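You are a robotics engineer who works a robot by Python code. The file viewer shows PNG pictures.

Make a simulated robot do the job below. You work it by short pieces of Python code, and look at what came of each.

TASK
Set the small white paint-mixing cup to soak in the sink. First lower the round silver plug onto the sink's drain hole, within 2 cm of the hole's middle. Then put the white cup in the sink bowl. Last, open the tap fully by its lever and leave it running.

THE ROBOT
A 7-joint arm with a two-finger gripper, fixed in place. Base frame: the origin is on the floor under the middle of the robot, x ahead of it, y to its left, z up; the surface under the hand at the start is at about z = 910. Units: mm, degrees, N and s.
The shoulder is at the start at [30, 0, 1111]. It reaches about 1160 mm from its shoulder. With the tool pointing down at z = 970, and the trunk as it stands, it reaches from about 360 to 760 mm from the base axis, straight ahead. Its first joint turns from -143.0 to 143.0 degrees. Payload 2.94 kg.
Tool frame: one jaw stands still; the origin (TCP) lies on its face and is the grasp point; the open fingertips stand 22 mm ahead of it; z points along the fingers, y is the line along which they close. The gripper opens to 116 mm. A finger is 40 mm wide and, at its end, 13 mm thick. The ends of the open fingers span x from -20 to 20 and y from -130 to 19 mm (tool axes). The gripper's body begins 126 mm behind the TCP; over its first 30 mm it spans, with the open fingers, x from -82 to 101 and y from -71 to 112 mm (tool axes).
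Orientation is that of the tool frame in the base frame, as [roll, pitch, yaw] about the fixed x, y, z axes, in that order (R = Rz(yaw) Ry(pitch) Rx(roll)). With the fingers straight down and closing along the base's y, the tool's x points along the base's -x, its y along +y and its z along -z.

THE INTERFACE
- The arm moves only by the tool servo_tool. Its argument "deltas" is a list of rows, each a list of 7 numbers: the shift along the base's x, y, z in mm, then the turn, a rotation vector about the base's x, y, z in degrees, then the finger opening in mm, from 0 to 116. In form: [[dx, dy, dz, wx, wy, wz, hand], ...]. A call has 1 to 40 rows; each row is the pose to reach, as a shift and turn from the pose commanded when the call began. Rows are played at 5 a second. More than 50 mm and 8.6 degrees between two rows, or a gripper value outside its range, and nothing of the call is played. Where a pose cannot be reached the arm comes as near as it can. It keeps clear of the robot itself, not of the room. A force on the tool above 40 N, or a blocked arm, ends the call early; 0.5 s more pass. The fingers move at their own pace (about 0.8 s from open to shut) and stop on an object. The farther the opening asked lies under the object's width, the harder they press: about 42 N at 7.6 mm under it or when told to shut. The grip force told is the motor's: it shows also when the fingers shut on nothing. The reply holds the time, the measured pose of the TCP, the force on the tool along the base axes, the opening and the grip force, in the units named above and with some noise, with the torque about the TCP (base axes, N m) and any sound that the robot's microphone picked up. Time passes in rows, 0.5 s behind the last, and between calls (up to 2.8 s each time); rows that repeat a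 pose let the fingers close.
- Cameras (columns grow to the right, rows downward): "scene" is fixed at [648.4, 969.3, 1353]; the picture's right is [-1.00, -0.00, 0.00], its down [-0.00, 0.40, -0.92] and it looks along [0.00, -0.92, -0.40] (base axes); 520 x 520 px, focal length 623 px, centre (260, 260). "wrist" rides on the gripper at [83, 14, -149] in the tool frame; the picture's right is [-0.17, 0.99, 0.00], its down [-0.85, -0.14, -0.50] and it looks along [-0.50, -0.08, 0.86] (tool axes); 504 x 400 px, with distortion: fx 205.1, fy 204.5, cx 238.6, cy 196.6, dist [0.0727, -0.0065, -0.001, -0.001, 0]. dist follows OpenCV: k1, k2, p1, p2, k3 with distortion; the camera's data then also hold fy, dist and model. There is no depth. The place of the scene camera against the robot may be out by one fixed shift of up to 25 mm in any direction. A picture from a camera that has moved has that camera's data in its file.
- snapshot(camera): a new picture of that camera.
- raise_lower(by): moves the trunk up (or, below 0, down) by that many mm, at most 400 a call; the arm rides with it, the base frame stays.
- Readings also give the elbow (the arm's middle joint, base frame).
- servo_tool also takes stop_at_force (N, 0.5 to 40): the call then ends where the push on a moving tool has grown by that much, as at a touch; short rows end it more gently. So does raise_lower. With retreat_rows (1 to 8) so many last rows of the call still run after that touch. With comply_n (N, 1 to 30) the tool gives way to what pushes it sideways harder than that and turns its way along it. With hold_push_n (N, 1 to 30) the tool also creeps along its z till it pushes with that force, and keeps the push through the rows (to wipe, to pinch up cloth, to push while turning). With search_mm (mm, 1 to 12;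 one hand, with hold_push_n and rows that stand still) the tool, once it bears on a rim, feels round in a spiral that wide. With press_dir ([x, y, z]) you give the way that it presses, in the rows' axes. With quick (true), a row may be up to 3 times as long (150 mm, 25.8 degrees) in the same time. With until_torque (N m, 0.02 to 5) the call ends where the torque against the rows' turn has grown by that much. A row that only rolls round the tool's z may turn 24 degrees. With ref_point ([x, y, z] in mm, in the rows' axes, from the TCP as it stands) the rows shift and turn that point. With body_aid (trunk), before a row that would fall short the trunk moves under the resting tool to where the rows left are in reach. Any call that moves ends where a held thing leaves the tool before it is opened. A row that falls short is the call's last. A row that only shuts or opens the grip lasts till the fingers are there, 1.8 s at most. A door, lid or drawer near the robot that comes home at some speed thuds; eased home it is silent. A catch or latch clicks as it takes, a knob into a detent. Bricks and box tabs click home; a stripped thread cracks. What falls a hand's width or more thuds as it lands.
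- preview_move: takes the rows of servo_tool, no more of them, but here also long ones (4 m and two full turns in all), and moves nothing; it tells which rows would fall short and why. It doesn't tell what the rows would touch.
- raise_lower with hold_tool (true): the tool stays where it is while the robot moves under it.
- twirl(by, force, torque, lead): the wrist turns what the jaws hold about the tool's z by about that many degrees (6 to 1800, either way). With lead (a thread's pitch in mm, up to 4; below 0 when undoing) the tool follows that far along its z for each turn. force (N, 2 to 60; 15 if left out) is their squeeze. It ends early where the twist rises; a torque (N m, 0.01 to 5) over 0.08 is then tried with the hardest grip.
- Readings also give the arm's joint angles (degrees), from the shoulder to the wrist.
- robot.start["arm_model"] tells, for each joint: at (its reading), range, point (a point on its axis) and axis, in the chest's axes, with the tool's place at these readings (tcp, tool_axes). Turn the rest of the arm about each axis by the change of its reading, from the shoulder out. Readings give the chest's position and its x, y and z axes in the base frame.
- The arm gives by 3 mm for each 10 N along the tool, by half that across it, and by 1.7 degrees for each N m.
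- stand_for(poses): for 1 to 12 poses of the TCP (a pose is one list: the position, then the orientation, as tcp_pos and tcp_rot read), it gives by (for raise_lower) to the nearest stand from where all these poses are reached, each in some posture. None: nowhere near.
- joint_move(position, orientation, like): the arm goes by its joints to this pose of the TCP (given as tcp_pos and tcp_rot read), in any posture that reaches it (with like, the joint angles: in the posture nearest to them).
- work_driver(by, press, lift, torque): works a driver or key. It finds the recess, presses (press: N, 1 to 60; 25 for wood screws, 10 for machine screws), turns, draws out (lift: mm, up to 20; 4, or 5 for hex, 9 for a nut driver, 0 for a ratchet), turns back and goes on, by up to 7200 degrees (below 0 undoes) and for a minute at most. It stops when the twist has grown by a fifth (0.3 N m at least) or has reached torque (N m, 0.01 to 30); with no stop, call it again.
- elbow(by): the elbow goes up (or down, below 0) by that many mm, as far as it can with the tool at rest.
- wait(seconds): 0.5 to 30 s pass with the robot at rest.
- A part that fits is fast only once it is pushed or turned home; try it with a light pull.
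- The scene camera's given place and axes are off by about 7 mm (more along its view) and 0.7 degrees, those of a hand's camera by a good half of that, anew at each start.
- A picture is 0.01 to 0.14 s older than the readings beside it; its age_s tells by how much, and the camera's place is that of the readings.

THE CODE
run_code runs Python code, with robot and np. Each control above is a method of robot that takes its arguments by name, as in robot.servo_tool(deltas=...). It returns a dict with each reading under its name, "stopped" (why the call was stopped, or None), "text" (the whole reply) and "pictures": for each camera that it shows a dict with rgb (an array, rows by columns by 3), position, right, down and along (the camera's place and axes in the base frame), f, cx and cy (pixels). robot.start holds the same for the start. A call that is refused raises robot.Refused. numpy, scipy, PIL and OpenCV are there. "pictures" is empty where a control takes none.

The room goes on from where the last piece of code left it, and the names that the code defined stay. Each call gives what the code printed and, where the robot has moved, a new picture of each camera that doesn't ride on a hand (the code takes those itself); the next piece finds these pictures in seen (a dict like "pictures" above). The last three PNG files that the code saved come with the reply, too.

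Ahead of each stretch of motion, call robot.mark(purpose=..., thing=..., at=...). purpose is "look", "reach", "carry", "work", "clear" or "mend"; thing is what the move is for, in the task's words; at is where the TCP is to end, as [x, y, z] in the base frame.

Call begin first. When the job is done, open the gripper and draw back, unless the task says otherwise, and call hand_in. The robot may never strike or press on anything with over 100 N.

Request:
begin()

```text
The code runs in /workdir/runs/start0.
time: 0.0
tcp_pos: [507.1, -187.0, 1178.6]
tcp_rot: [-180.0, 0.0, -180.0]
wrist_force: [-0.3, -0.4, -0.8]
moment: [0.01, 0.02, 0.0]
opening: 115.8
grip_force: 0.1
joint angles: [11.6, 8.9, 8.4, 19.5, -15.5, 24.9, -15.1]
elbow: [309.8, -135.1, 1584.6]
trunk travel left (down, up): [-290.0, 200.0]
chest position: [1.9, -0.8, 1195.3]
chest axes: [[1.0, -0.0004, -0.0016], [0.0004, 1.0, 0.0007], [0.0016, -0.0007, 1.0]]
at 0 s; pictures: scene
```

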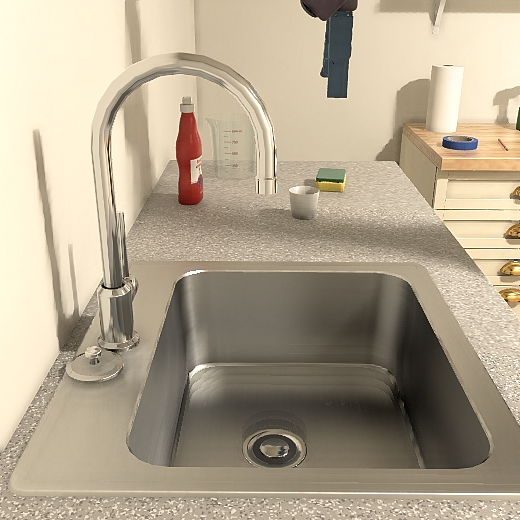

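```python
from PIL import Image
import json
print(robot.start.keys())
print(robot.start['text'])
print(robot.start['arm_model'])
s=robot.snapshot(camera='scene'); w=robot.snapshot(camera='wrist')
print(s['text']); print(w['text'])
S0=s['pictures']['scene']; W0=w['pictures']['wrist']
for k,v in W0.items():
    if k!='rgb': print(k,v)
for k,v in S0.items():
    if k!='rgb': print(k,v)
Image.fromarray(S0['rgb']).resize((1560,1560),Image.LANCZOS).save('s0.png')
Image.fromarray(W0['rgb']).resize((1512,1200),Image.LANCZOS).save('w0.png')
```

```text
dict_keys(['stopped', 'text', 'time', 'tcp_pos', 'tcp_rot', 'wrist_force', 'moment', 'opening', 'grip_force', 'joint angles', 'elbow', 'trunk travel left (down, up)', 'chest position', 'chest axes', 'pictures', 'arm_model'])
time: 0.0
tcp_pos: [507.1, -187.0, 1178.6]
tcp_rot: [-180.0, 0.0, -180.0]
wrist_force: [-0.3, -0.4, -0.8]
moment: [0.01, 0.02, 0.0]
opening: 115.8
grip_force: 0.1
joint angles: [11.6, 8.9, 8.4, 19.5, -15.5, 24.9, -15.1]
elbow: [309.8, -135.1, 1584.6]
trunk travel left (down, up): [-290.0, 200.0]
chest position: [1.9, -0.8, 1195.3]
chest axes: [[1.0, -0.0004, -0.0016], [0.0004, 1.0, 0.0007], [0.0016, -0.0007, 1.0]]
{'at': [11.61, 8.9, 8.4, 19.53, -15.51, 24.89, -15.13], 'range': [[-141.0, 141.0], [-24.0, 37.0], [-36.0, 36.0], [-17.0, 37.0], [-164.0, 164.0], [-39.0, 39.0], [-172.0, 172.0]], 'point': [[28.2, 0.8, -84.0], [58.6, -5.3, 133.4], [116.1, -27.3, 254.6], [304.6, -131.1, 388.3], [368.1, -148.3, 370.4], [503.0, -184.8, 248.8], [503.1, -184.9, 188.8]], 'axis': [[0.0016, -0.0007, -1.0], [0.604, 2.9386, -0.0012], [1.7517, -0.3604, -0.8954], [1.2778, 3.6472, 1.0319], [0.9315, -0.2522, -0.2621], [0.7839, 2.8958, -0.0003], [0.0023, -0.0007, -1.0]], 'slides': [False, False, False, False, False, False, False], 'tcp':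 [503.6, -185.0, -14.2], 'tool_axes': [[-1.0, 0.0003, -0.0023], [0.0003, 1.0, -0.0007], [0.0023, -0.0007, -1.0]]}
taken
taken
position [ 423.6 -172.4 1326.7]
right [1.667e-01 9.861e-01 9.000e-04]
down [ 0.8519 -0.1444  0.5034]
along [ 0.4965 -0.0832 -0.864 ]
f 205.1
cx 238.6
cy 196.6
fy 204.5
dist [ 0.0727 -0.0065 -0.001  -0.001   0.    ]
model radial
age_s 0.048
position [ 648.4  969.3 1353. ]
right [-1.e+00 -7.e-04  0.e+00]
down [-3.000e-04  3.952e-01 -9.186e-01]
along [ 7.000e-04 -9.186e-01 -3.952e-01]
f 622.9
cx 260.0
cy 260.0
age_s 0.085
at 0 s; pictures: s0.png, w0.png
```

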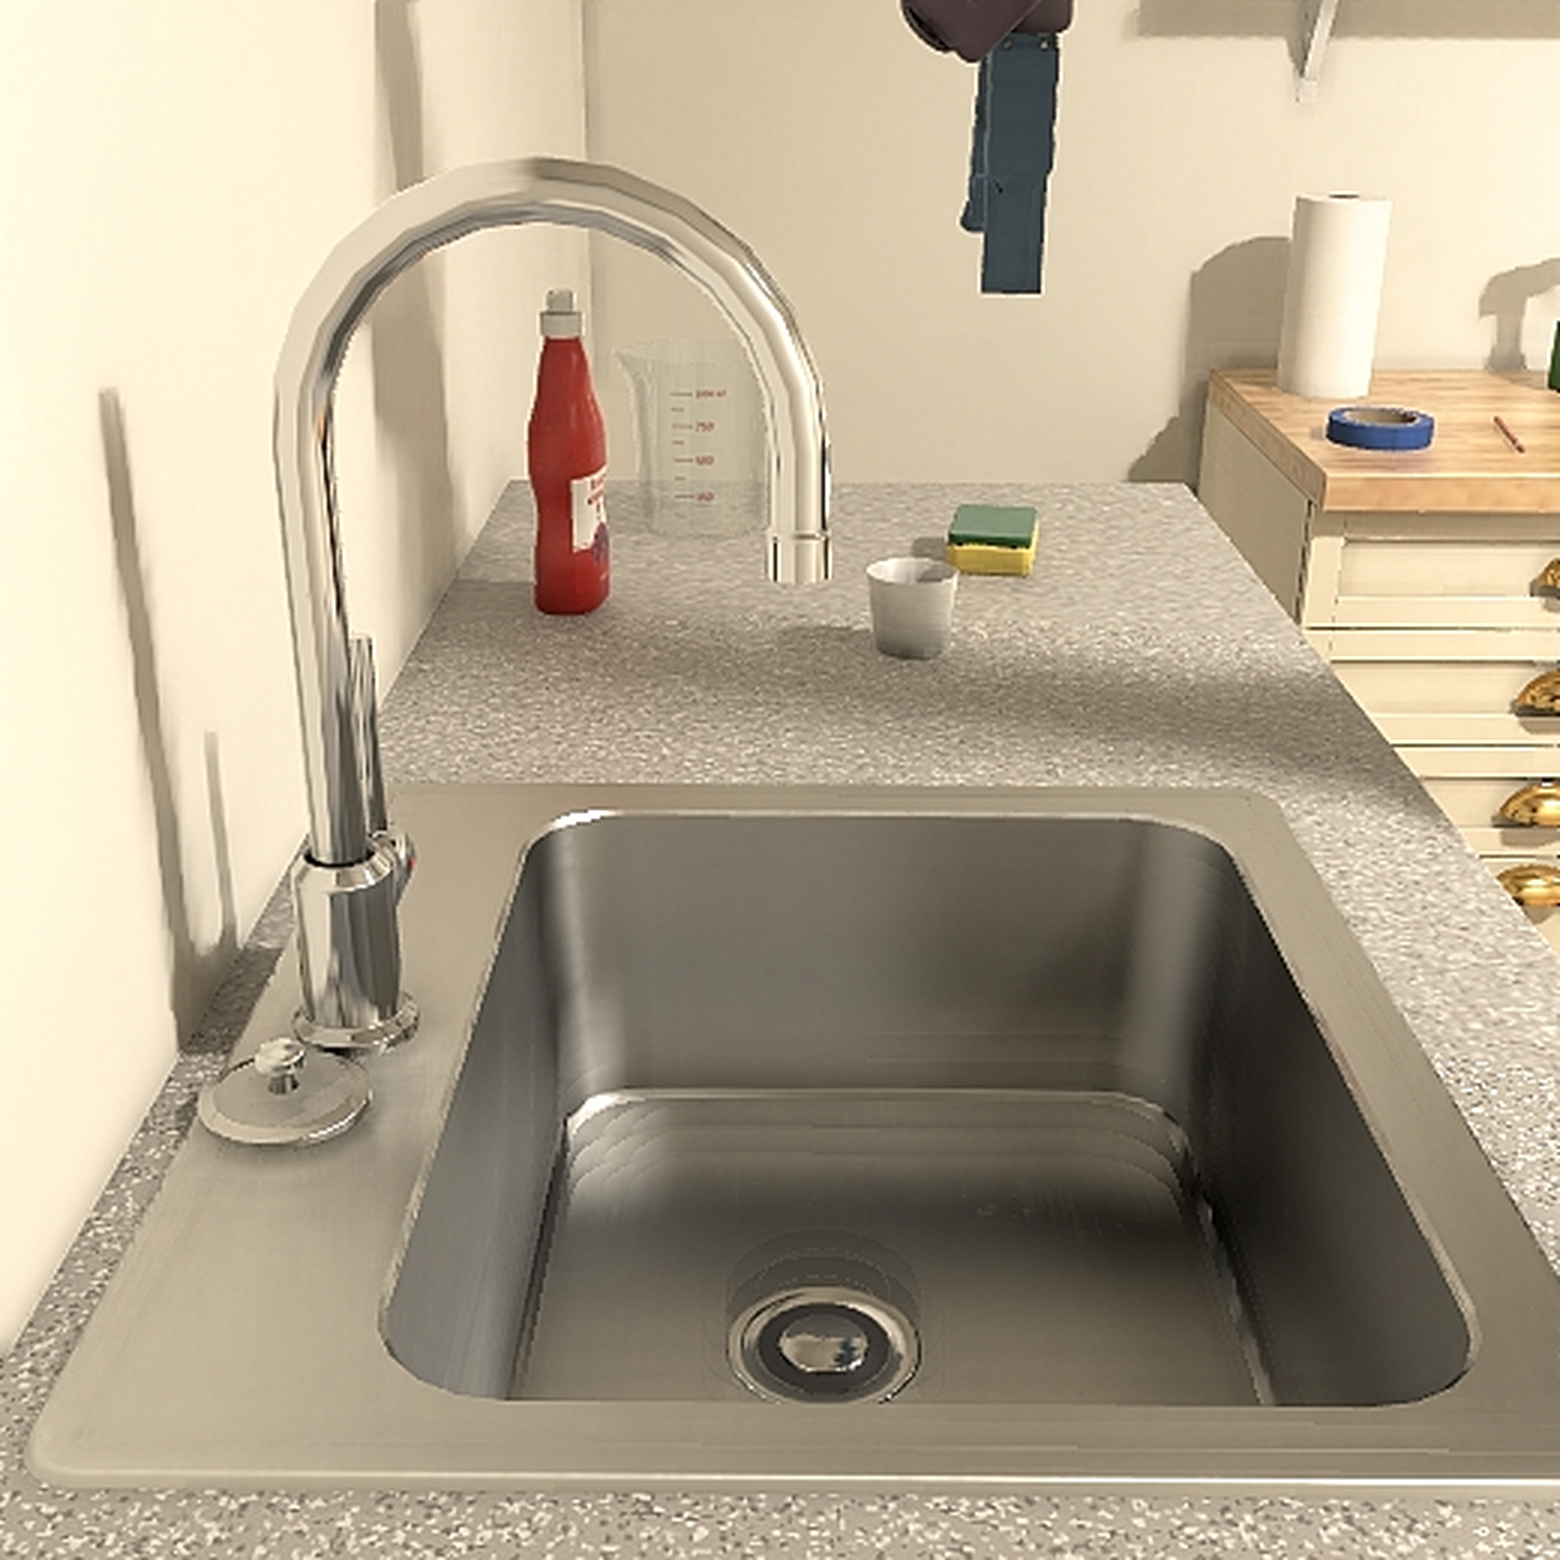

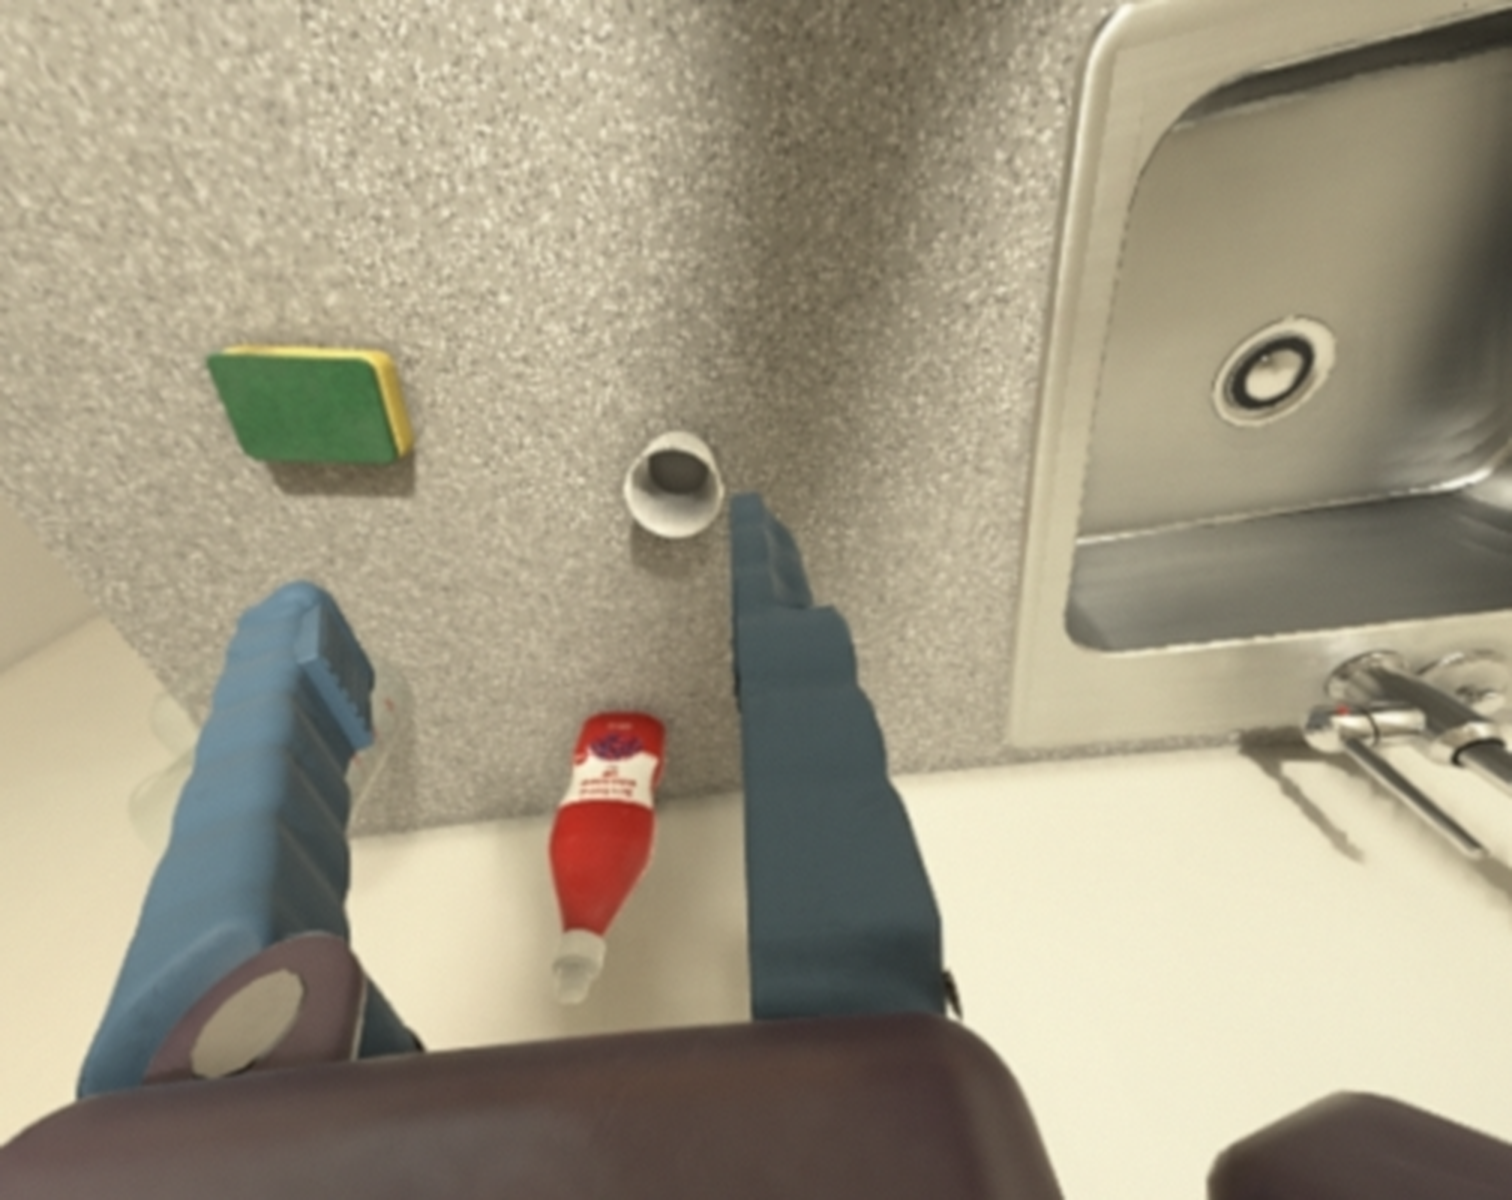

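```python
import cv2
from scipy.spatial.transform import Rotation as Rot
def ray(P,u,v):
    if 'dist' in P and P.get('dist') is not None:
        K=np.array([[P['f'],0,P['cx']],[0,P.get('fy',P['f']),P['cy']],[0,0,1.]])
        x,y=cv2.undistortPointsIter(np.array([[[u,v]]],float),K,np.array(P['dist'],float),None,None,(3,100,1e-9))[0,0]
    else:
        x=(u-P['cx'])/P['f']; y=(v-P['cy'])/P['f']
    d=np.array(P['right'])*x+np.array(P['down'])*y+np.array(P['along'])
    return np.array(P['position'],float), d/np.linalg.norm(d)
def onz(P,u,v,z):
    o,d=ray(P,u,v); return o+d*(z-o[2])/d[2]
def onax(P,u,v,ax,val):
    o,d=ray(P,u,v); return o+d*(val-o[ax])/d[ax]
def tri(*obs):
    A=np.zeros((3,3));b=np.zeros(3);rs=[]
    for P,u,v in obs:
        o,d=ray(P,u,v);M=np.eye(3)-np.outer(d,d);A+=M;b+=M@o;rs.append((o,M))
    p=np.linalg.solve(A,b)
    return p.round(1),[round(float(np.linalg.norm(M@(p-o))),1) for o,M in rs]
def proj(P,X):
    X=np.atleast_2d(X).astype(float)-np.array(P['position'])
    c=np.stack([X@np.array(P['right']),X@np.array(P['down']),X@np.array(P['along'])],1)
    K=np.array([[P['f'],0,P['cx']],[0,P.get('fy',P['f']),P['cy']],[0,0,1.]])
    d=np.array(P.get('dist',np.zeros(5)),float)
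    return cv2.projectPoints(c,np.zeros(3),np.zeros(3),K,d)[0][:,0]
from PIL import ImageDraw
def crop(P,x0,y0,x1,y1,name,sc=None,grid=10,pts=None):
    im=Image.fromarray(P['rgb']).crop((x0,y0,x1,y1))
    sc=sc or int(1200/max(x1-x0,y1-y0))
    im=im.resize(((x1-x0)*sc,(y1-y0)*sc),Image.BICUBIC)
    d=ImageDraw.Draw(im)
    for x in range((x0//grid+1)*grid,x1,grid):
        X=(x-x0+.5)*sc; d.line([X,0,X,10],fill='red'); d.text((X+2,10),str(x),fill='red')
    for y in range((y0//grid+1)*grid,y1,grid):
        Y=(y-y0+.5)*sc; d.line([0,Y,10,Y],fill='red'); d.text((12,Y-5),str(y),fill='red')
    if pts is not None:
        for u,v in pts:
            X=(u-x0+.5)*sc;Y=(v-y0+.5)*sc; d.ellipse([X-2,Y-2,X+2,Y+2],fill='lime')
    im.save(name); print(name,'scale',sc,'origin',x0,y0)
f=lambda a:(a+.5)/3-.5
def T(a,b): return tri((S0,f(a[0]),f(a[1])),(W0,f(b[0]),f(b[1])))
print('cup rim',T((912,572),(674,486)))
print('drain',T((823,1346),(1273,372)))
print('lever tip',T((361,637),(1478,853)))
print('red dot',T((412,862),(1343,711)))
print('bottle tip',T((560,293),(572,985)))
print('tapbase',T((355,1022),(1368,682)))
print('plug',onz(S0,f(285),f(1098),917),onz(W0,f(1470),f(685),917))
for p in [(590,815),(1180,820),(380,1340),(1478,1350),(480,1400),(1380,1405),(25,1470),(1270,790),(180,1050),(0,1355),(510,482)]:
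    print(p,onz(S0,f(p[0]),f(p[1]),912).round())
for p in [(1005,745),(1115,10),(1065,630),(1100,652),(1500,612),(1140,180),(1240,75),(900,778),(400,832)]:
    print(p,onz(W0,f(p[0]),f(p[1]),912).round())
crop(S0,50,190,190,400,'a.png')
crop(W0,400,190,504,310,'b.png')
crop(S0,280,0,380,110,'c.png',pts=proj(S0,[[507.1,-187,1178.6],[487.1,-187+13,1156.6],[527.1,-187+13,1156.6]]))
```

```text
cup rim (array([ 554.3, -219.7,  988.2]), [9.1, 9.1])
drain (array([622.9, 270.3, 762.2]), [6.6, 6.6])
lever tip (array([ 823.3,  203. , 1081.1]), [12.2, 12.2])
red dot (array([807.1, 211.3, 979.3]), [11.1, 11.1])
bottle tip (array([ 790.8, -318.3, 1142.1]), [16.9, 16.9])
tapbase (array([825.9, 269.5, 932.2]), [9.3, 9.3])
plug [858.9307447  295.65215147 917.        ] [841.87128385 352.72714332 917.        ]
(590, 815) [759.  -6. 912.]
(1180, 820) [422.   0. 912.]
(380, 1340) [790. 443. 912.]
(1478, 1350) [405. 448. 912.]
(480, 1400) [750. 473. 912.]
(1380, 1405) [447. 475. 912.]
(25, 1470) [892. 505. 912.]
(1270, 790) [360. -43. 912.]
(180, 1050) [918. 249. 912.]
(0, 1355) [921. 450. 912.]
(510, 482) [ 907. -775.  912.]
(1005, 745) [863.  16. 912.]
(1115, 10) [375.  30. 912.]
(1065, 630) [744.  54. 912.]
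(1100, 652) [770.  83. 912.]
(1500, 612) [777. 352. 912.]
(1140, 180) [447.  56. 912.]
(1240, 75) [412.  94. 912.]
(900, 778) [891. -77. 912.]
(400, 832) [ 880. -563.  912.]
a.png scale 5 origin 50 190
b.png scale 10 origin 400 190
c.png scale 10 origin 280 0
at 0 s; pictures: a.png, b.png, c.png
```

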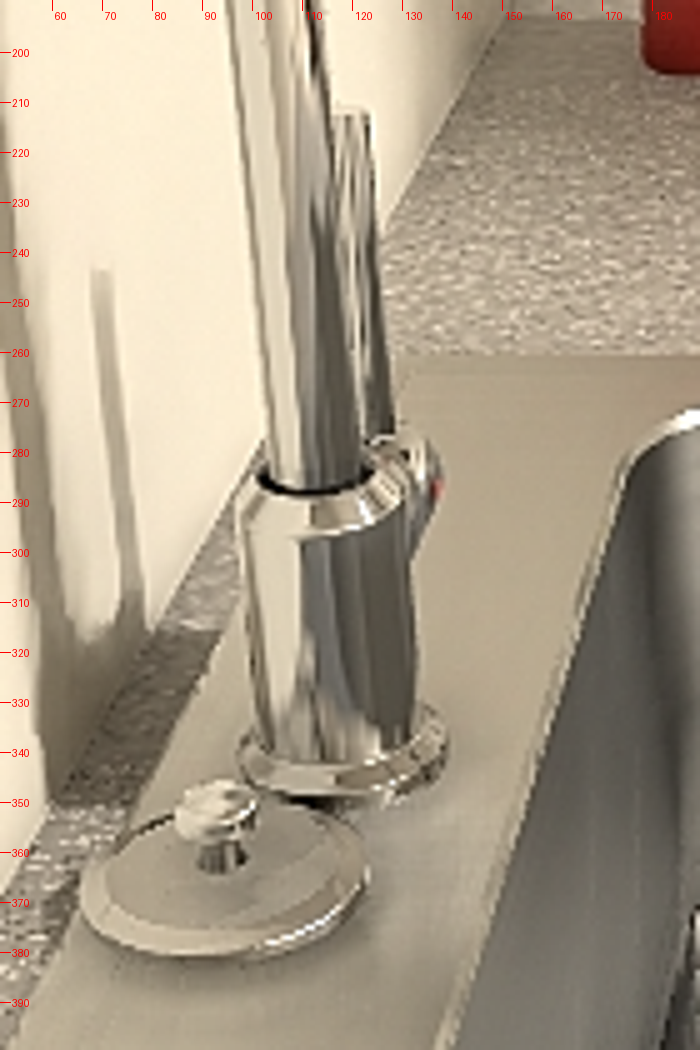

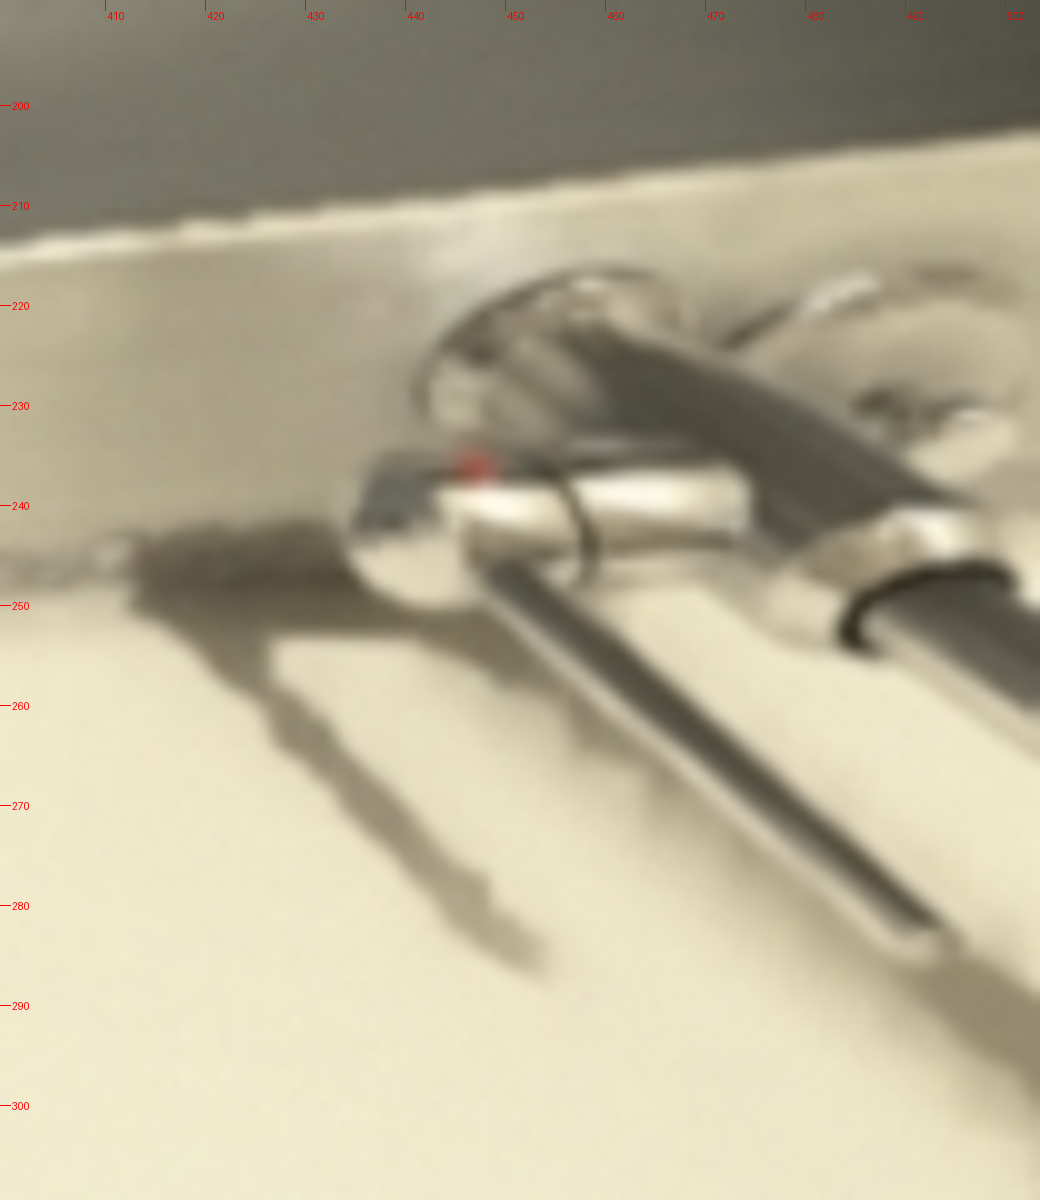

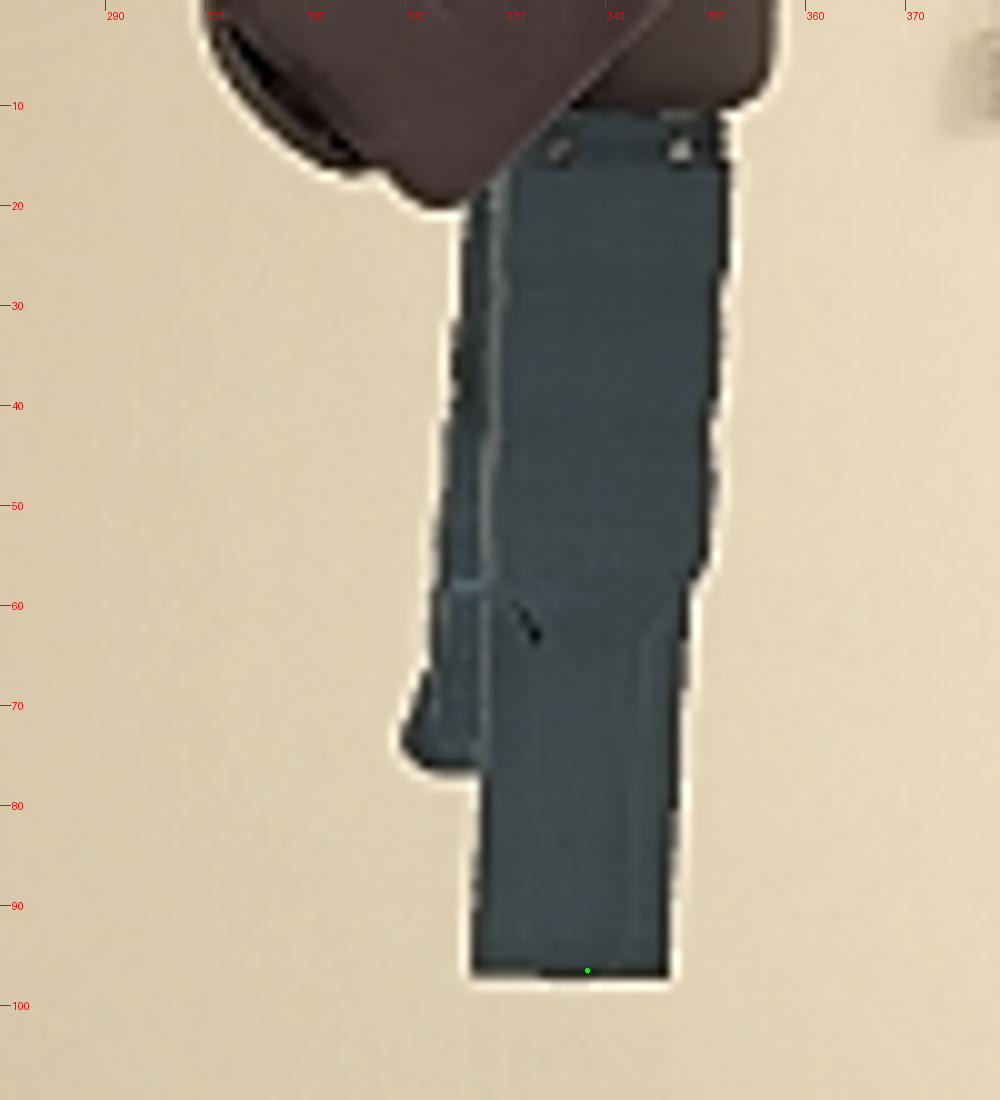

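```python
from scipy.optimize import least_squares
def Rof(rpy): return Rot.from_euler('xyz',rpy,degrees=True).as_matrix()
def rpy(R): return Rot.from_matrix(R).as_euler('xyz',degrees=True)
def adjS(P,p):
    Q=dict(P); R=Rot.from_rotvec(p[3:6],degrees=True).as_matrix()
    Q['position']=np.array(P['position'])+p[:3]
    for k in('right','down','along'):Q[k]=R@np.array(P[k])
    return Q
def adjW(P,p):
    Q=dict(P); C=np.stack([P['right'],P['down'],P['along']],1)
    Q['position']=np.array(P['position'])+C@p[:3]
    C2=C@Rot.from_rotvec(p[3:6],degrees=True).as_matrix()
    Q['right'],Q['down'],Q['along']=C2.T
    return Q
pairs={'cup':((912,572),(674,486)),'drain':((823,1346),(1273,372)),'levertip':((358,637),(1478,853)),'red':((412,862),(1343,711)),'bottle':((560,293),(572,985)),'tapbase':((355,1022),(1368,682))}
def res(x):
    S=adjS(S0,x[:6]);W=adjW(W0,x[6:12]);r=[]
    r+=list(x[:3]/15)+list(x[3:6]/0.5)+list(x[6:9]/3)+list(x[9:12]/0.3)
    for k,(a,b) in pairs.items():
        o1,d1=ray(S,f(a[0]),f(a[1]));o2,d2=ray(W,f(b[0]),f(b[1]))
        n=np.cross(d1,d2);n/=np.linalg.norm(n); r.append((o1-o2)@n/3)
    r+=list((proj(S,[507.1,-187+10,1156.6])[0]-[336.5,97.3])/0.7)
    # lines on z=912
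    g=lambda P,p:onz(P,f(p[0]),f(p[1]),912)
    r.append((g(S,(900,816))[1]-g(W,(1100,385))[1])/4)
    r.append((g(S,(900,786))[1]-g(W,(1043,385))[1])/4)
    r.append((g(S,(460,1075))[0]-g(W,(1350,628))[0])/3)
    r.append((g(S,(420,645))[0]-g(W,(700,795))[0])/3)
    return np.array(r)
sol=least_squares(res,np.zeros(12),diff_step=None,x_scale=1.0,jac='3-point'); print(sol.x.round(2),sol.fun.round(1))
cal=sol.x
S=adjS(S0,cal[:6]);W=adjW(W0,cal[6:])
for k,(a,b) in pairs.items(): print(k,tri((S,f(a[0]),f(a[1])),(W,f(b[0]),f(b[1]))))
print('plug disc',onz(S,94.5,365,917),onz(W,488,229,917))
print('knob',tri((S,93,351.5),(W,496,234)))
for p in [(590,815),(1180,820),(380,1340),(1478,1350),(480,1400),(1380,1405),(25,1470),(1270,790),(180,1050),(0,1355),(510,482)]:
    print(p,onz(S,f(p[0]),f(p[1]),912).round())
for p in [(798,583),(830,560),(766,560),(540,157),(540,222),(275,400),(335,400),(340,860)]:
    print('tap',p,onax(S,f(p[0]),f(p[1]),1,272).round())
def Rtool(az,tilt,roll=0):
    R0=Rof([180,0,180])
    return Rot.from_euler('z',az,degrees=True).as_matrix()@Rot.from_euler('y',-tilt,degrees=True).as_matrix()@R0@Rot.from_euler('z',roll,degrees=True).as_matrix()
for az in (0,10,23,35):
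  for t in (15,20,25,30,35,40,45):
    r=robot.stand_for(poses=[[845,355,940]+list(rpy(Rtool(az,t)))])
    print(az,t,r['text'])
```

```text
[  1.55  11.3  -14.18   0.41   0.38  -0.17  -1.46   2.73  -2.29  -0.17
  -0.09  -0.09] [ 0.1  0.8 -0.9  0.8  0.8 -0.3 -0.5  0.9 -0.8 -0.6 -0.3 -0.3  0.1 -0.2
  0.8  0.3  1.5 -0.7 -0.1 -0.9  0.5 -1.  -0.1 -0.4]
cup (array([ 556.8, -224. ,  964.1]), [0.2, 0.2])
drain (array([625.1, 283.9, 743.9]), [0.3, 0.3])
levertip (array([ 829.3,  213.1, 1068.4]), [1.1, 1.1])
red (array([812.2, 222.2, 965. ]), [0.4, 0.4])
bottle (array([ 795.8, -323.2, 1128.2]), [2.3, 2.3])
tapbase (array([830.8, 281.2, 917.8]), [1.0, 1.0])
plug disc [846.71236711 338.83246957 917.        ] [849.39653043 351.8896618  917.        ]
knob (array([844.6, 344.6, 939.5]), [0.4, 0.4])
(590, 815) [749.  55. 912.]
(1180, 820) [428.  58. 912.]
(380, 1340) [781. 479. 912.]
(1478, 1350) [411. 482. 912.]
(480, 1400) [743. 507. 912.]
(1380, 1405) [452. 508. 912.]
(25, 1470) [879. 539. 912.]
(1270, 790) [369.  17. 912.]
(180, 1050) [902. 296. 912.]
(0, 1355) [906. 487. 912.]
(510, 482) [ 885. -653.  912.]
tap (798, 583) [ 640.  272. 1114.]
tap (830, 560) [ 628.  272. 1123.]
tap (766, 560) [ 653.  272. 1123.]
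tap (540, 157) [ 735.  272. 1274.]
tap (540, 222) [ 736.  272. 1251.]
tap (275, 400) [ 840.  272. 1185.]
tap (335, 400) [ 817.  272. 1185.]
tap (340, 860) [832. 272. 991.]
0 15 by: None
0 20 by: None
0 25 by: None
0 30 by: None
0 35 by: -100.0
0 40 by: 0.0
0 45 by: 0.0
10 15 by: None
10 20 by: None
10 25 by: None
10 30 by: None
10 35 by: 0.0
10 40 by: 0.0
10 45 by: 0.0
23 15 by: None
23 20 by: None
23 25 by: None
23 30 by: None
23 35 by: 0.0
23 40 by: 0.0
23 45 by: 0.0
35 15 by: None
35 20 by: None
35 25 by: None
35 30 by: None
35 35 by: 0.0
35 40 by: 0.0
35 45 by: 0.0
at 0 s; pictures: scene
```

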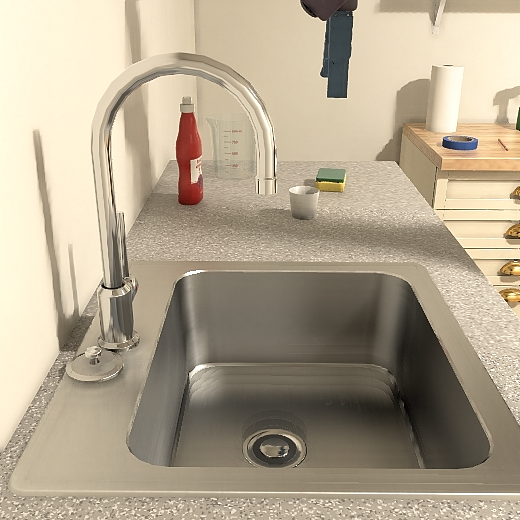

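```python
for az in (-30,-25,-20,-15,-10,-5):
  print(az,[(t,robot.stand_for(poses=[[845,357,950]+list(rpy(Rtool(az,t)))])['by']) for t in (40,45,50,55,60,65)])
AM=robot.start['arm_model']; CH0=np.array(robot.start['chest position']); CA=np.array(robot.start['chest axes'])
def fk(q,dz=0):
    R=np.eye(3);t=np.zeros(3);pts=[]
    for i in range(7):
        p=np.array(AM['point'][i]);a=np.array(AM['axis'][i])
        pts.append(R@p+t)
        Ri=Rot.from_rotvec(a*(q[i]-AM['at'][i]),degrees=True).as_matrix()
        t=R@(p-Ri@p)+t;R=R@Ri
    pts.append(R@np.array(AM['tcp'])+t)
    pts=np.array(pts)@CA+CH0+[0,0,dz]
    return pts,CA.T@R@np.array(AM['tool_axes']).T
print(fk(AM['at'])[0].round())
cur={'p':np.array(robot.start['tcp_pos'],float),'R':Rof(robot.start['tcp_rot']),'g':116.}
def row(p,R,g):
    return list(map(float,np.array(p)-cur['p']))+list(map(float,Rot.from_matrix(R@cur['R'].T).as_rotvec(degrees=True)))+[float(g)]
r=robot.preview_move(deltas=[row([590,150,1030],Rtool(0,42),45),row([620,400,1000],Rtool(-12,50),45),row([780,375,990],Rtool(-12,50),45),row([845,357,950],Rtool(-12,50),45)])
print(r)
lo,hi=np.array(AM['range']).T
def ik(p,R,q0,dz=0):
    def e(q):
        P,Rr=fk(q,dz); return np.r_[P[-1]-p,Rot.from_matrix(Rr@R.T).as_rotvec(degrees=True)*4,(q-q0)*np.array([1,3,2,4,1,3,1])*0.02]
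    s=least_squares(e,np.clip(q0,lo+.1,hi-.1),bounds=(lo,hi)); return s.x,np.linalg.norm(s.fun[:6])
for dz in (0,-100,-200,-290):
    q,e=ik(np.array([845,357,950]),Rtool(-12,50),np.array(AM['at']),dz); print(dz,q.round(1),round(e,1)); print(fk(q,dz)[0][[1,3,4,5,6]].round().tolist())
```

```text
-30 [(40, None), (45, None), (50, None), (55, None), (60, None), (65, None)]
-25 [(40, None), (45, None), (50, None), (55, None), (60, None), (65, None)]
-20 [(40, None), (45, None), (50, None), (55, -100.0), (60, -100.0), (65, -100.0)]
-15 [(40, None), (45, None), (50, 0.0), (55, 0.0), (60, 0.0), (65, 0.0)]
-10 [(40, None), (45, 0.0), (50, 0.0), (55, 0.0), (60, 0.0), (65, 0.0)]
-5 [(40, 0.0), (45, 0.0), (50, 0.0), (55, 0.0), (60, 0.0), (65, 0.0)]
[[  30.    0. 1111.]
 [  61.   -6. 1329.]
 [ 118.  -28. 1450.]
 [ 307. -132. 1583.]
 [ 371. -150. 1565.]
 [ 505. -186. 1443.]
 [ 505. -186. 1383.]
 [ 505. -186. 1180.]]
{'stopped': None, 'text': 'every row is in reach', 'every row is in reach': '', 'pictures': {}}
0 [-34.   29.9  -1.1   0.8 -38.9  15.3  59.9] 91.2
[[56.0, 18.0, 1329.0], [353.0, 216.0, 1206.0], [408.0, 256.0, 1202.0], [569.0, 312.0, 1131.0], [618.0, 313.0, 1096.0]]
-100 [-34.3  27.3  -1.3   0.8 -37.4  17.9  55.7] 69.5
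[[56.0, 18.0, 1229.0], [362.0, 226.0, 1157.0], [416.0, 267.0, 1163.0], [584.0, 330.0, 1114.0], [632.0, 330.0, 1079.0]]
-200 [-34.4  24.5  -1.3   0.8 -35.6  20.3  50.7] 60.1
[[56.0, 18.0, 1129.0], [367.0, 231.0, 1111.0], [419.0, 271.0, 1127.0], [590.0, 340.0, 1102.0], [639.0, 338.0, 1068.0]]
-290 [-34.3  22.   -1.4   0.7 -34.   22.1  46.3] 61.3
[[56.0, 18.0, 1039.0], [366.0, 230.0, 1070.0], [417.0, 269.0, 1094.0], [587.0, 341.0, 1092.0], [637.0, 339.0, 1059.0]]
at 0 s; pictures: scene
```

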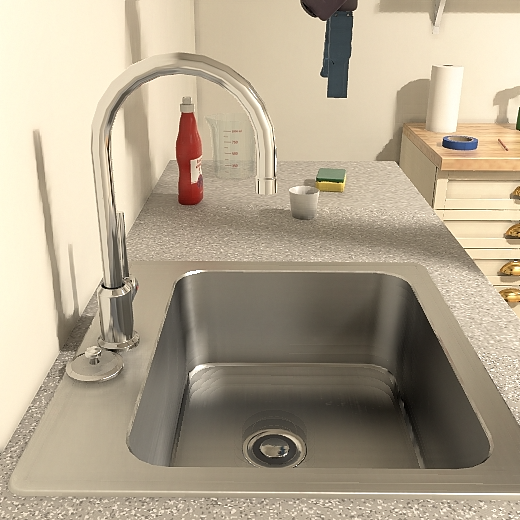

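```python
q0=np.array(AM['at']); PT=np.array(AM['point']); AX=np.array(AM['axis']); NS=np.round(np.linalg.norm(AX,axis=1)).astype(int); AU=AX/np.linalg.norm(AX,axis=1)[:,None]
rv=lambda a,d:Rot.from_rotvec(a*d,degrees=True).as_matrix()
J=[]; d=-AU[0]
for i in range(7):
    if NS[i]==1: J.append((i,PT[i],AU[i])); continue
    dirs=[rv(AU[i],q0[i]*k)@d for k in range(NS[i]+1)]
    ps=[PT[i]]
    for k in range(NS[i]-1,0,-1): ps.append(ps[-1]-68*dirs[k])
    for p in ps[::-1]: J.append((i,p,AU[i]))
    d=dirs[-1]
print(np.linalg.norm(np.diff([j[1] for j in J],axis=0),axis=1).round(1),d)
def fk(q,dz=0):
    R=np.eye(3);t=np.zeros(3);pts=[]
    for i,p,a in J:
        pts.append(R@p+t); Ri=cv2.Rodrigues(a*np.radians(q[i]-q0[i]))[0]
        t=R@(p-Ri@p)+t;R=R@Ri
    pts.append(R@np.array(AM['tcp'])+t)
    return np.array(pts)@CA+CH0+[0,0,dz],CA.T@R@np.array(AM['tool_axes']).T
TY=281
th=np.linspace(0,np.pi,25)
SP=np.array([[831,TY,z] for z in np.arange(915,1166,10)]+[[735.5+95.5*np.cos(a),TY,1166+95.5*np.sin(a)] for a in th]+[[640,TY,z] for z in np.arange(1166,1110,-6)])
def dense(P,n=8): return np.concatenate([np.linspace(P[i],P[i+1],n) for i in range(len(P)-1)])
def clr(P):
    D=np.linalg.norm(dense(P[:-1])[:,None]-SP[None],axis=2); return D.min()-12
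for az,t in ((0,40),(0,45),(-5,42),(-5,45),(-8,45),(-10,47),(-12,50),(-15,55)):
  for dz in (0,-100,-200):
    q,e=ik(np.array([841,356,952]),Rtool(az,t),q0,dz); P=fk(q,dz)[0]
    print(az,t,dz,q.round(1),round(e,1),'clr',round(clr(P)),P[-5:-1].round().tolist())
```

```text
[85.4 68.  68.  68.3 68.  68.6 68.  68.  68.  68.2 61.1 68.  68.  60. ] [ 2.31285005e-03 -9.30843505e-04 -9.99996892e-01]
0 40 0 [-31.8  29.9   0.6   4.  -29.   14.1  46.6] 0.0 clr 54 [[565.0, 321.0, 1228.0], [621.0, 344.0, 1197.0], [672.0, 356.0, 1153.0], [710.0, 356.0, 1107.0]]
0 40 -100 [-30.4  26.7  -0.4   4.3 -25.6  16.6  42.1] 0.0 clr 54 [[561.0, 318.0, 1220.0], [619.0, 343.0, 1194.0], [672.0, 356.0, 1153.0], [710.0, 356.0, 1107.0]]
0 40 -200 [-29.9  25.9  -0.8   0.8 -21.4  21.7  34.6] 0.1 clr 53 [[554.0, 315.0, 1202.0], [615.0, 342.0, 1188.0], [672.0, 356.0, 1153.0], [710.0, 356.0, 1107.0]]
0 45 0 [-36.3  28.8   3.2   6.9 -42.1  10.7  59.3] 0.0 clr 58 [[549.0, 324.0, 1216.0], [603.0, 345.0, 1181.0], [655.0, 356.0, 1138.0], [697.0, 356.0, 1096.0]]
0 45 -100 [-30.3  25.3  -1.1   7.7 -36.1  13.   54.1] 0.0 clr 58 [[546.0, 319.0, 1209.0], [602.0, 344.0, 1178.0], [655.0, 356.0, 1138.0], [697.0, 356.0, 1096.0]]
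0 45 -200 [-29.6  23.4  -1.6   5.8 -28.5  16.8  44.2] 0.0 clr 57 [[540.0, 316.0, 1195.0], [599.0, 342.0, 1174.0], [655.0, 356.0, 1138.0], [697.0, 356.0, 1096.0]]
-5 42 0 [-33.4  30.6   0.5   3.2 -34.6  15.2  55.4] 0.0 clr 72 [[557.0, 338.0, 1220.0], [613.0, 361.0, 1189.0], [666.0, 371.0, 1147.0], [706.0, 368.0, 1103.0]]
-5 42 -100 [-32.   27.3  -0.5   3.8 -31.2  17.4  50.6] 0.0 clr 72 [[553.0, 335.0, 1212.0], [611.0, 360.0, 1187.0], [666.0, 371.0, 1147.0], [706.0, 368.0, 1103.0]]
-5 42 -200 [-31.5  26.4  -0.9   0.3 -26.5  22.3  41.7] 0.1 clr 71 [[546.0, 333.0, 1193.0], [608.0, 359.0, 1181.0], [666.0, 371.0, 1147.0], [706.0, 368.0, 1103.0]]
-5 45 0 [-35.1  29.9   1.3   5.  -42.1  13.3  63.2] 0.0 clr 75 [[548.0, 340.0, 1213.0], [603.0, 363.0, 1180.0], [656.0, 372.0, 1138.0], [698.0, 368.0, 1096.0]]
-5 45 -100 [-32.   26.4  -0.9   5.9 -37.4  15.4  57.8] 0.0 clr 75 [[545.0, 337.0, 1206.0], [601.0, 362.0, 1177.0], [656.0, 372.0, 1138.0], [698.0, 368.0, 1096.0]]
-5 45 -200 [-31.5  24.8  -1.3   3.6 -31.1  19.2  48.1] 0.0 clr 74 [[538.0, 334.0, 1190.0], [598.0, 360.0, 1173.0], [656.0, 372.0, 1138.0], [698.0, 368.0, 1096.0]]
-8 45 0 [-35.   30.8   0.6   3.5 -41.4  15.1  64.1] 0.0 clr 85 [[547.0, 350.0, 1210.0], [603.0, 373.0, 1179.0], [657.0, 382.0, 1138.0], [699.0, 376.0, 1096.0]]
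-8 45 -100 [-33.   27.2  -0.8   4.4 -37.7  17.   59.1] 0.0 clr 85 [[544.0, 348.0, 1203.0], [602.0, 372.0, 1177.0], [657.0, 382.0, 1138.0], [699.0, 376.0, 1096.0]]
-8 45 -200 [-32.6  25.9  -1.2   1.8 -32.1  21.1  49.4] 0.1 clr 84 [[538.0, 345.0, 1186.0], [599.0, 371.0, 1172.0], [657.0, 382.0, 1138.0], [699.0, 376.0, 1096.0]]
-10 47 0 [-35.8  31.1   0.6   3.3 -45.5  15.4  69.3] 0.0 clr 94 [[541.0, 359.0, 1202.0], [597.0, 382.0, 1171.0], [652.0, 389.0, 1131.0], [695.0, 382.0, 1090.0]]
-10 47 -100 [-33.6  27.4  -1.    4.6 -41.8  17.1  64.4] 0.0 clr 93 [[538.0, 356.0, 1196.0], [596.0, 381.0, 1169.0], [652.0, 389.0, 1131.0], [695.0, 382.0, 1090.0]]
-10 47 -200 [-33.3  25.8  -1.4   2.3 -35.9  20.7  54.2] 0.0 clr 93 [[532.0, 354.0, 1180.0], [593.0, 380.0, 1164.0], [651.0, 389.0, 1131.0], [695.0, 382.0, 1090.0]]
-12 50 0 [-36.8  31.4   0.4   3.5 -51.5  15.6  76.4] 0.0 clr 103 [[532.0, 369.0, 1191.0], [588.0, 392.0, 1160.0], [644.0, 398.0, 1121.0], [689.0, 388.0, 1082.0]]
-12 50 -100 [-33.9  27.5  -1.7   5.  -47.7  17.   71.8] 0.0 clr 103 [[530.0, 366.0, 1185.0], [587.0, 391.0, 1158.0], [644.0, 398.0, 1121.0], [689.0, 388.0, 1082.0]]
-12 50 -200 [-33.7  25.6  -1.9   3.3 -41.2  20.   61. ] 0.0 clr 103 [[524.0, 363.0, 1171.0], [585.0, 390.0, 1153.0], [644.0, 398.0, 1121.0], [689.0, 388.0, 1082.0]]
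-15 55 0 [-35.   32.3  -2.1   3.1 119.4 -16.8 -93.3] 0.2 clr 116 [[520.0, 383.0, 1170.0], [576.0, 407.0, 1139.0], [633.0, 412.0, 1103.0], [680.0, 399.0, 1068.0]]
-15 55 -100 [-33.7  28.   -3.2   5.3 -56.5  17.6  82.4] 0.0 clr 116 [[518.0, 381.0, 1165.0], [575.0, 406.0, 1138.0], [633.0, 412.0, 1103.0], [680.0, 399.0, 1068.0]]
-15 55 -200 [-33.9  25.7  -3.1   4.3 -49.8  19.7  71.5] 0.0 clr 116 [[513.0, 379.0, 1152.0], [573.0, 405.0, 1134.0], [633.0, 412.0, 1103.0], [680.0, 399.0, 1068.0]]
at 0 s; pictures: none, as the robot has not moved
```

```python
from scipy.interpolate import PchipInterpolator, CubicSpline
def path(wps,step=38,rstep=6.5,ease=True,nmin=2):
    Ps=[cur['p']]+[np.array(w[0],float) for w in wps]; Rs=[cur['R']]+[w[1] for w in wps]; Gs=[cur['g']]+[w[2] for w in wps]
    V=np.array([np.r_[p,Rot.from_matrix(R@cur['R'].T).as_rotvec(degrees=True),g] for p,R,g in zip(Ps,Rs,Gs)])
    cost=lambda V:np.maximum(np.maximum(np.linalg.norm(np.diff(V[:,:3],axis=0),axis=1)/step,np.linalg.norm(np.diff(V[:,3:6],axis=0),axis=1)/rstep),1e-4)
    s=np.r_[0,np.cumsum(cost(V))]; F=PchipInterpolator(s,V)
    u=np.linspace(0,s[-1],400); L=np.r_[0,np.cumsum(cost(F(u)))]
    for n in range(nmin,200):
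        w=np.ones(n)
        if ease:
            k=np.arange(n); w=np.minimum(1,np.minimum((k+1)/2.5,(n-k)/3.0))
        if w.max()/w.sum()*L[-1]<=1: break
    X=F(np.interp(np.cumsum(w)/w.sum()*L[-1],L,u))
    return [(x[:3],Rot.from_rotvec(x[3:6],degrees=True).as_matrix()@cur['R'],float(np.clip(x[6],0,116))) for x in X]
last=robot.start
def play(poses,**kw):
    global last
    r=robot.servo_tool(deltas=[row(*p) for p in poses],**kw); last=r
    if r['stopped'] or 'comply_n' in kw or 'hold_push_n' in kw:
        cur['p']=np.array(r['tcp_pos'],float);cur['R']=Rof(r['tcp_rot']);cur['g']=poses[-1][2]
    else: cur['p'],cur['R'],cur['g']=np.array(poses[-1][0],float),poses[-1][1],poses[-1][2]
    print(r['text']); return r
def prev(poses): 
    t=robot.preview_move(deltas=[row(*p) for p in poses])['text']; print(len(poses),t); return t.startswith('every')
def snap():
    return robot.snapshot(camera='scene')['pictures']['scene'],robot.snapshot(camera='wrist')['pictures']['wrist']
def big(P,name,sc=3): 
    h,w=P['rgb'].shape[:2]; Image.fromarray(P['rgb']).resize((w*sc,h*sc),Image.LANCZOS).save(name)
ps=path([([570,135,1060],Rtool(-3,35),42)])
if prev(ps):
    robot.mark(purpose='reach',thing='round silver plug',at=[841,356,952])
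    r1=play(ps)
    S1,W1=snap(); big(S1,'s1.png'); big(W1,'w1.png')
    print(fk(r1['joint angles'],r1['chest position'][2]-CH0[2])[0].round())
```

```text
11 every row is in reach
time: 3.4
tcp_pos: [568.8, 135.5, 1059.6]
tcp_rot: [-179.8, 34.9, 177.1]
wrist_force: [-0.4, 0.6, -0.6]
moment: [0.04, 0.01, -0.02]
opening: 41.7
grip_force: 0.2
joint angles: [-20.1, 8.1, -10.7, 32.8, 10.1, -2.0, 27.0]
elbow: [280.5, 162.2, 1504.4]
joints allow a turn about the tool's z of: [250.0, -310.0]
trunk travel left (down, up): [-290.0, 200.0]
chest position: [2.1, 0.5, 1195.6]
chest axes: [[1.0, 0.0, -0.0014], [0.0, 1.0, -0.0007], [0.0014, 0.0007, 1.0]]
[[  30.    0. 1112.]
 [  30.    0. 1197.]
 [  39.    3. 1264.]
 [  57.   10. 1330.]
 [  83.   20. 1392.]
 [ 105.   41. 1453.]
 [ 121.   74. 1511.]
 [ 166.  112. 1544.]
 [ 226.  145. 1543.]
 [ 281.  161. 1506.]
 [ 314.  156. 1447.]
 [ 344.  151. 1394.]
 [ 379.  147. 1336.]
 [ 416.  144. 1279.]
 [ 451.  141. 1230.]
 [ 567.  135. 1063.]]
at 3 s; pictures: scene, s1.png, w1.png
```

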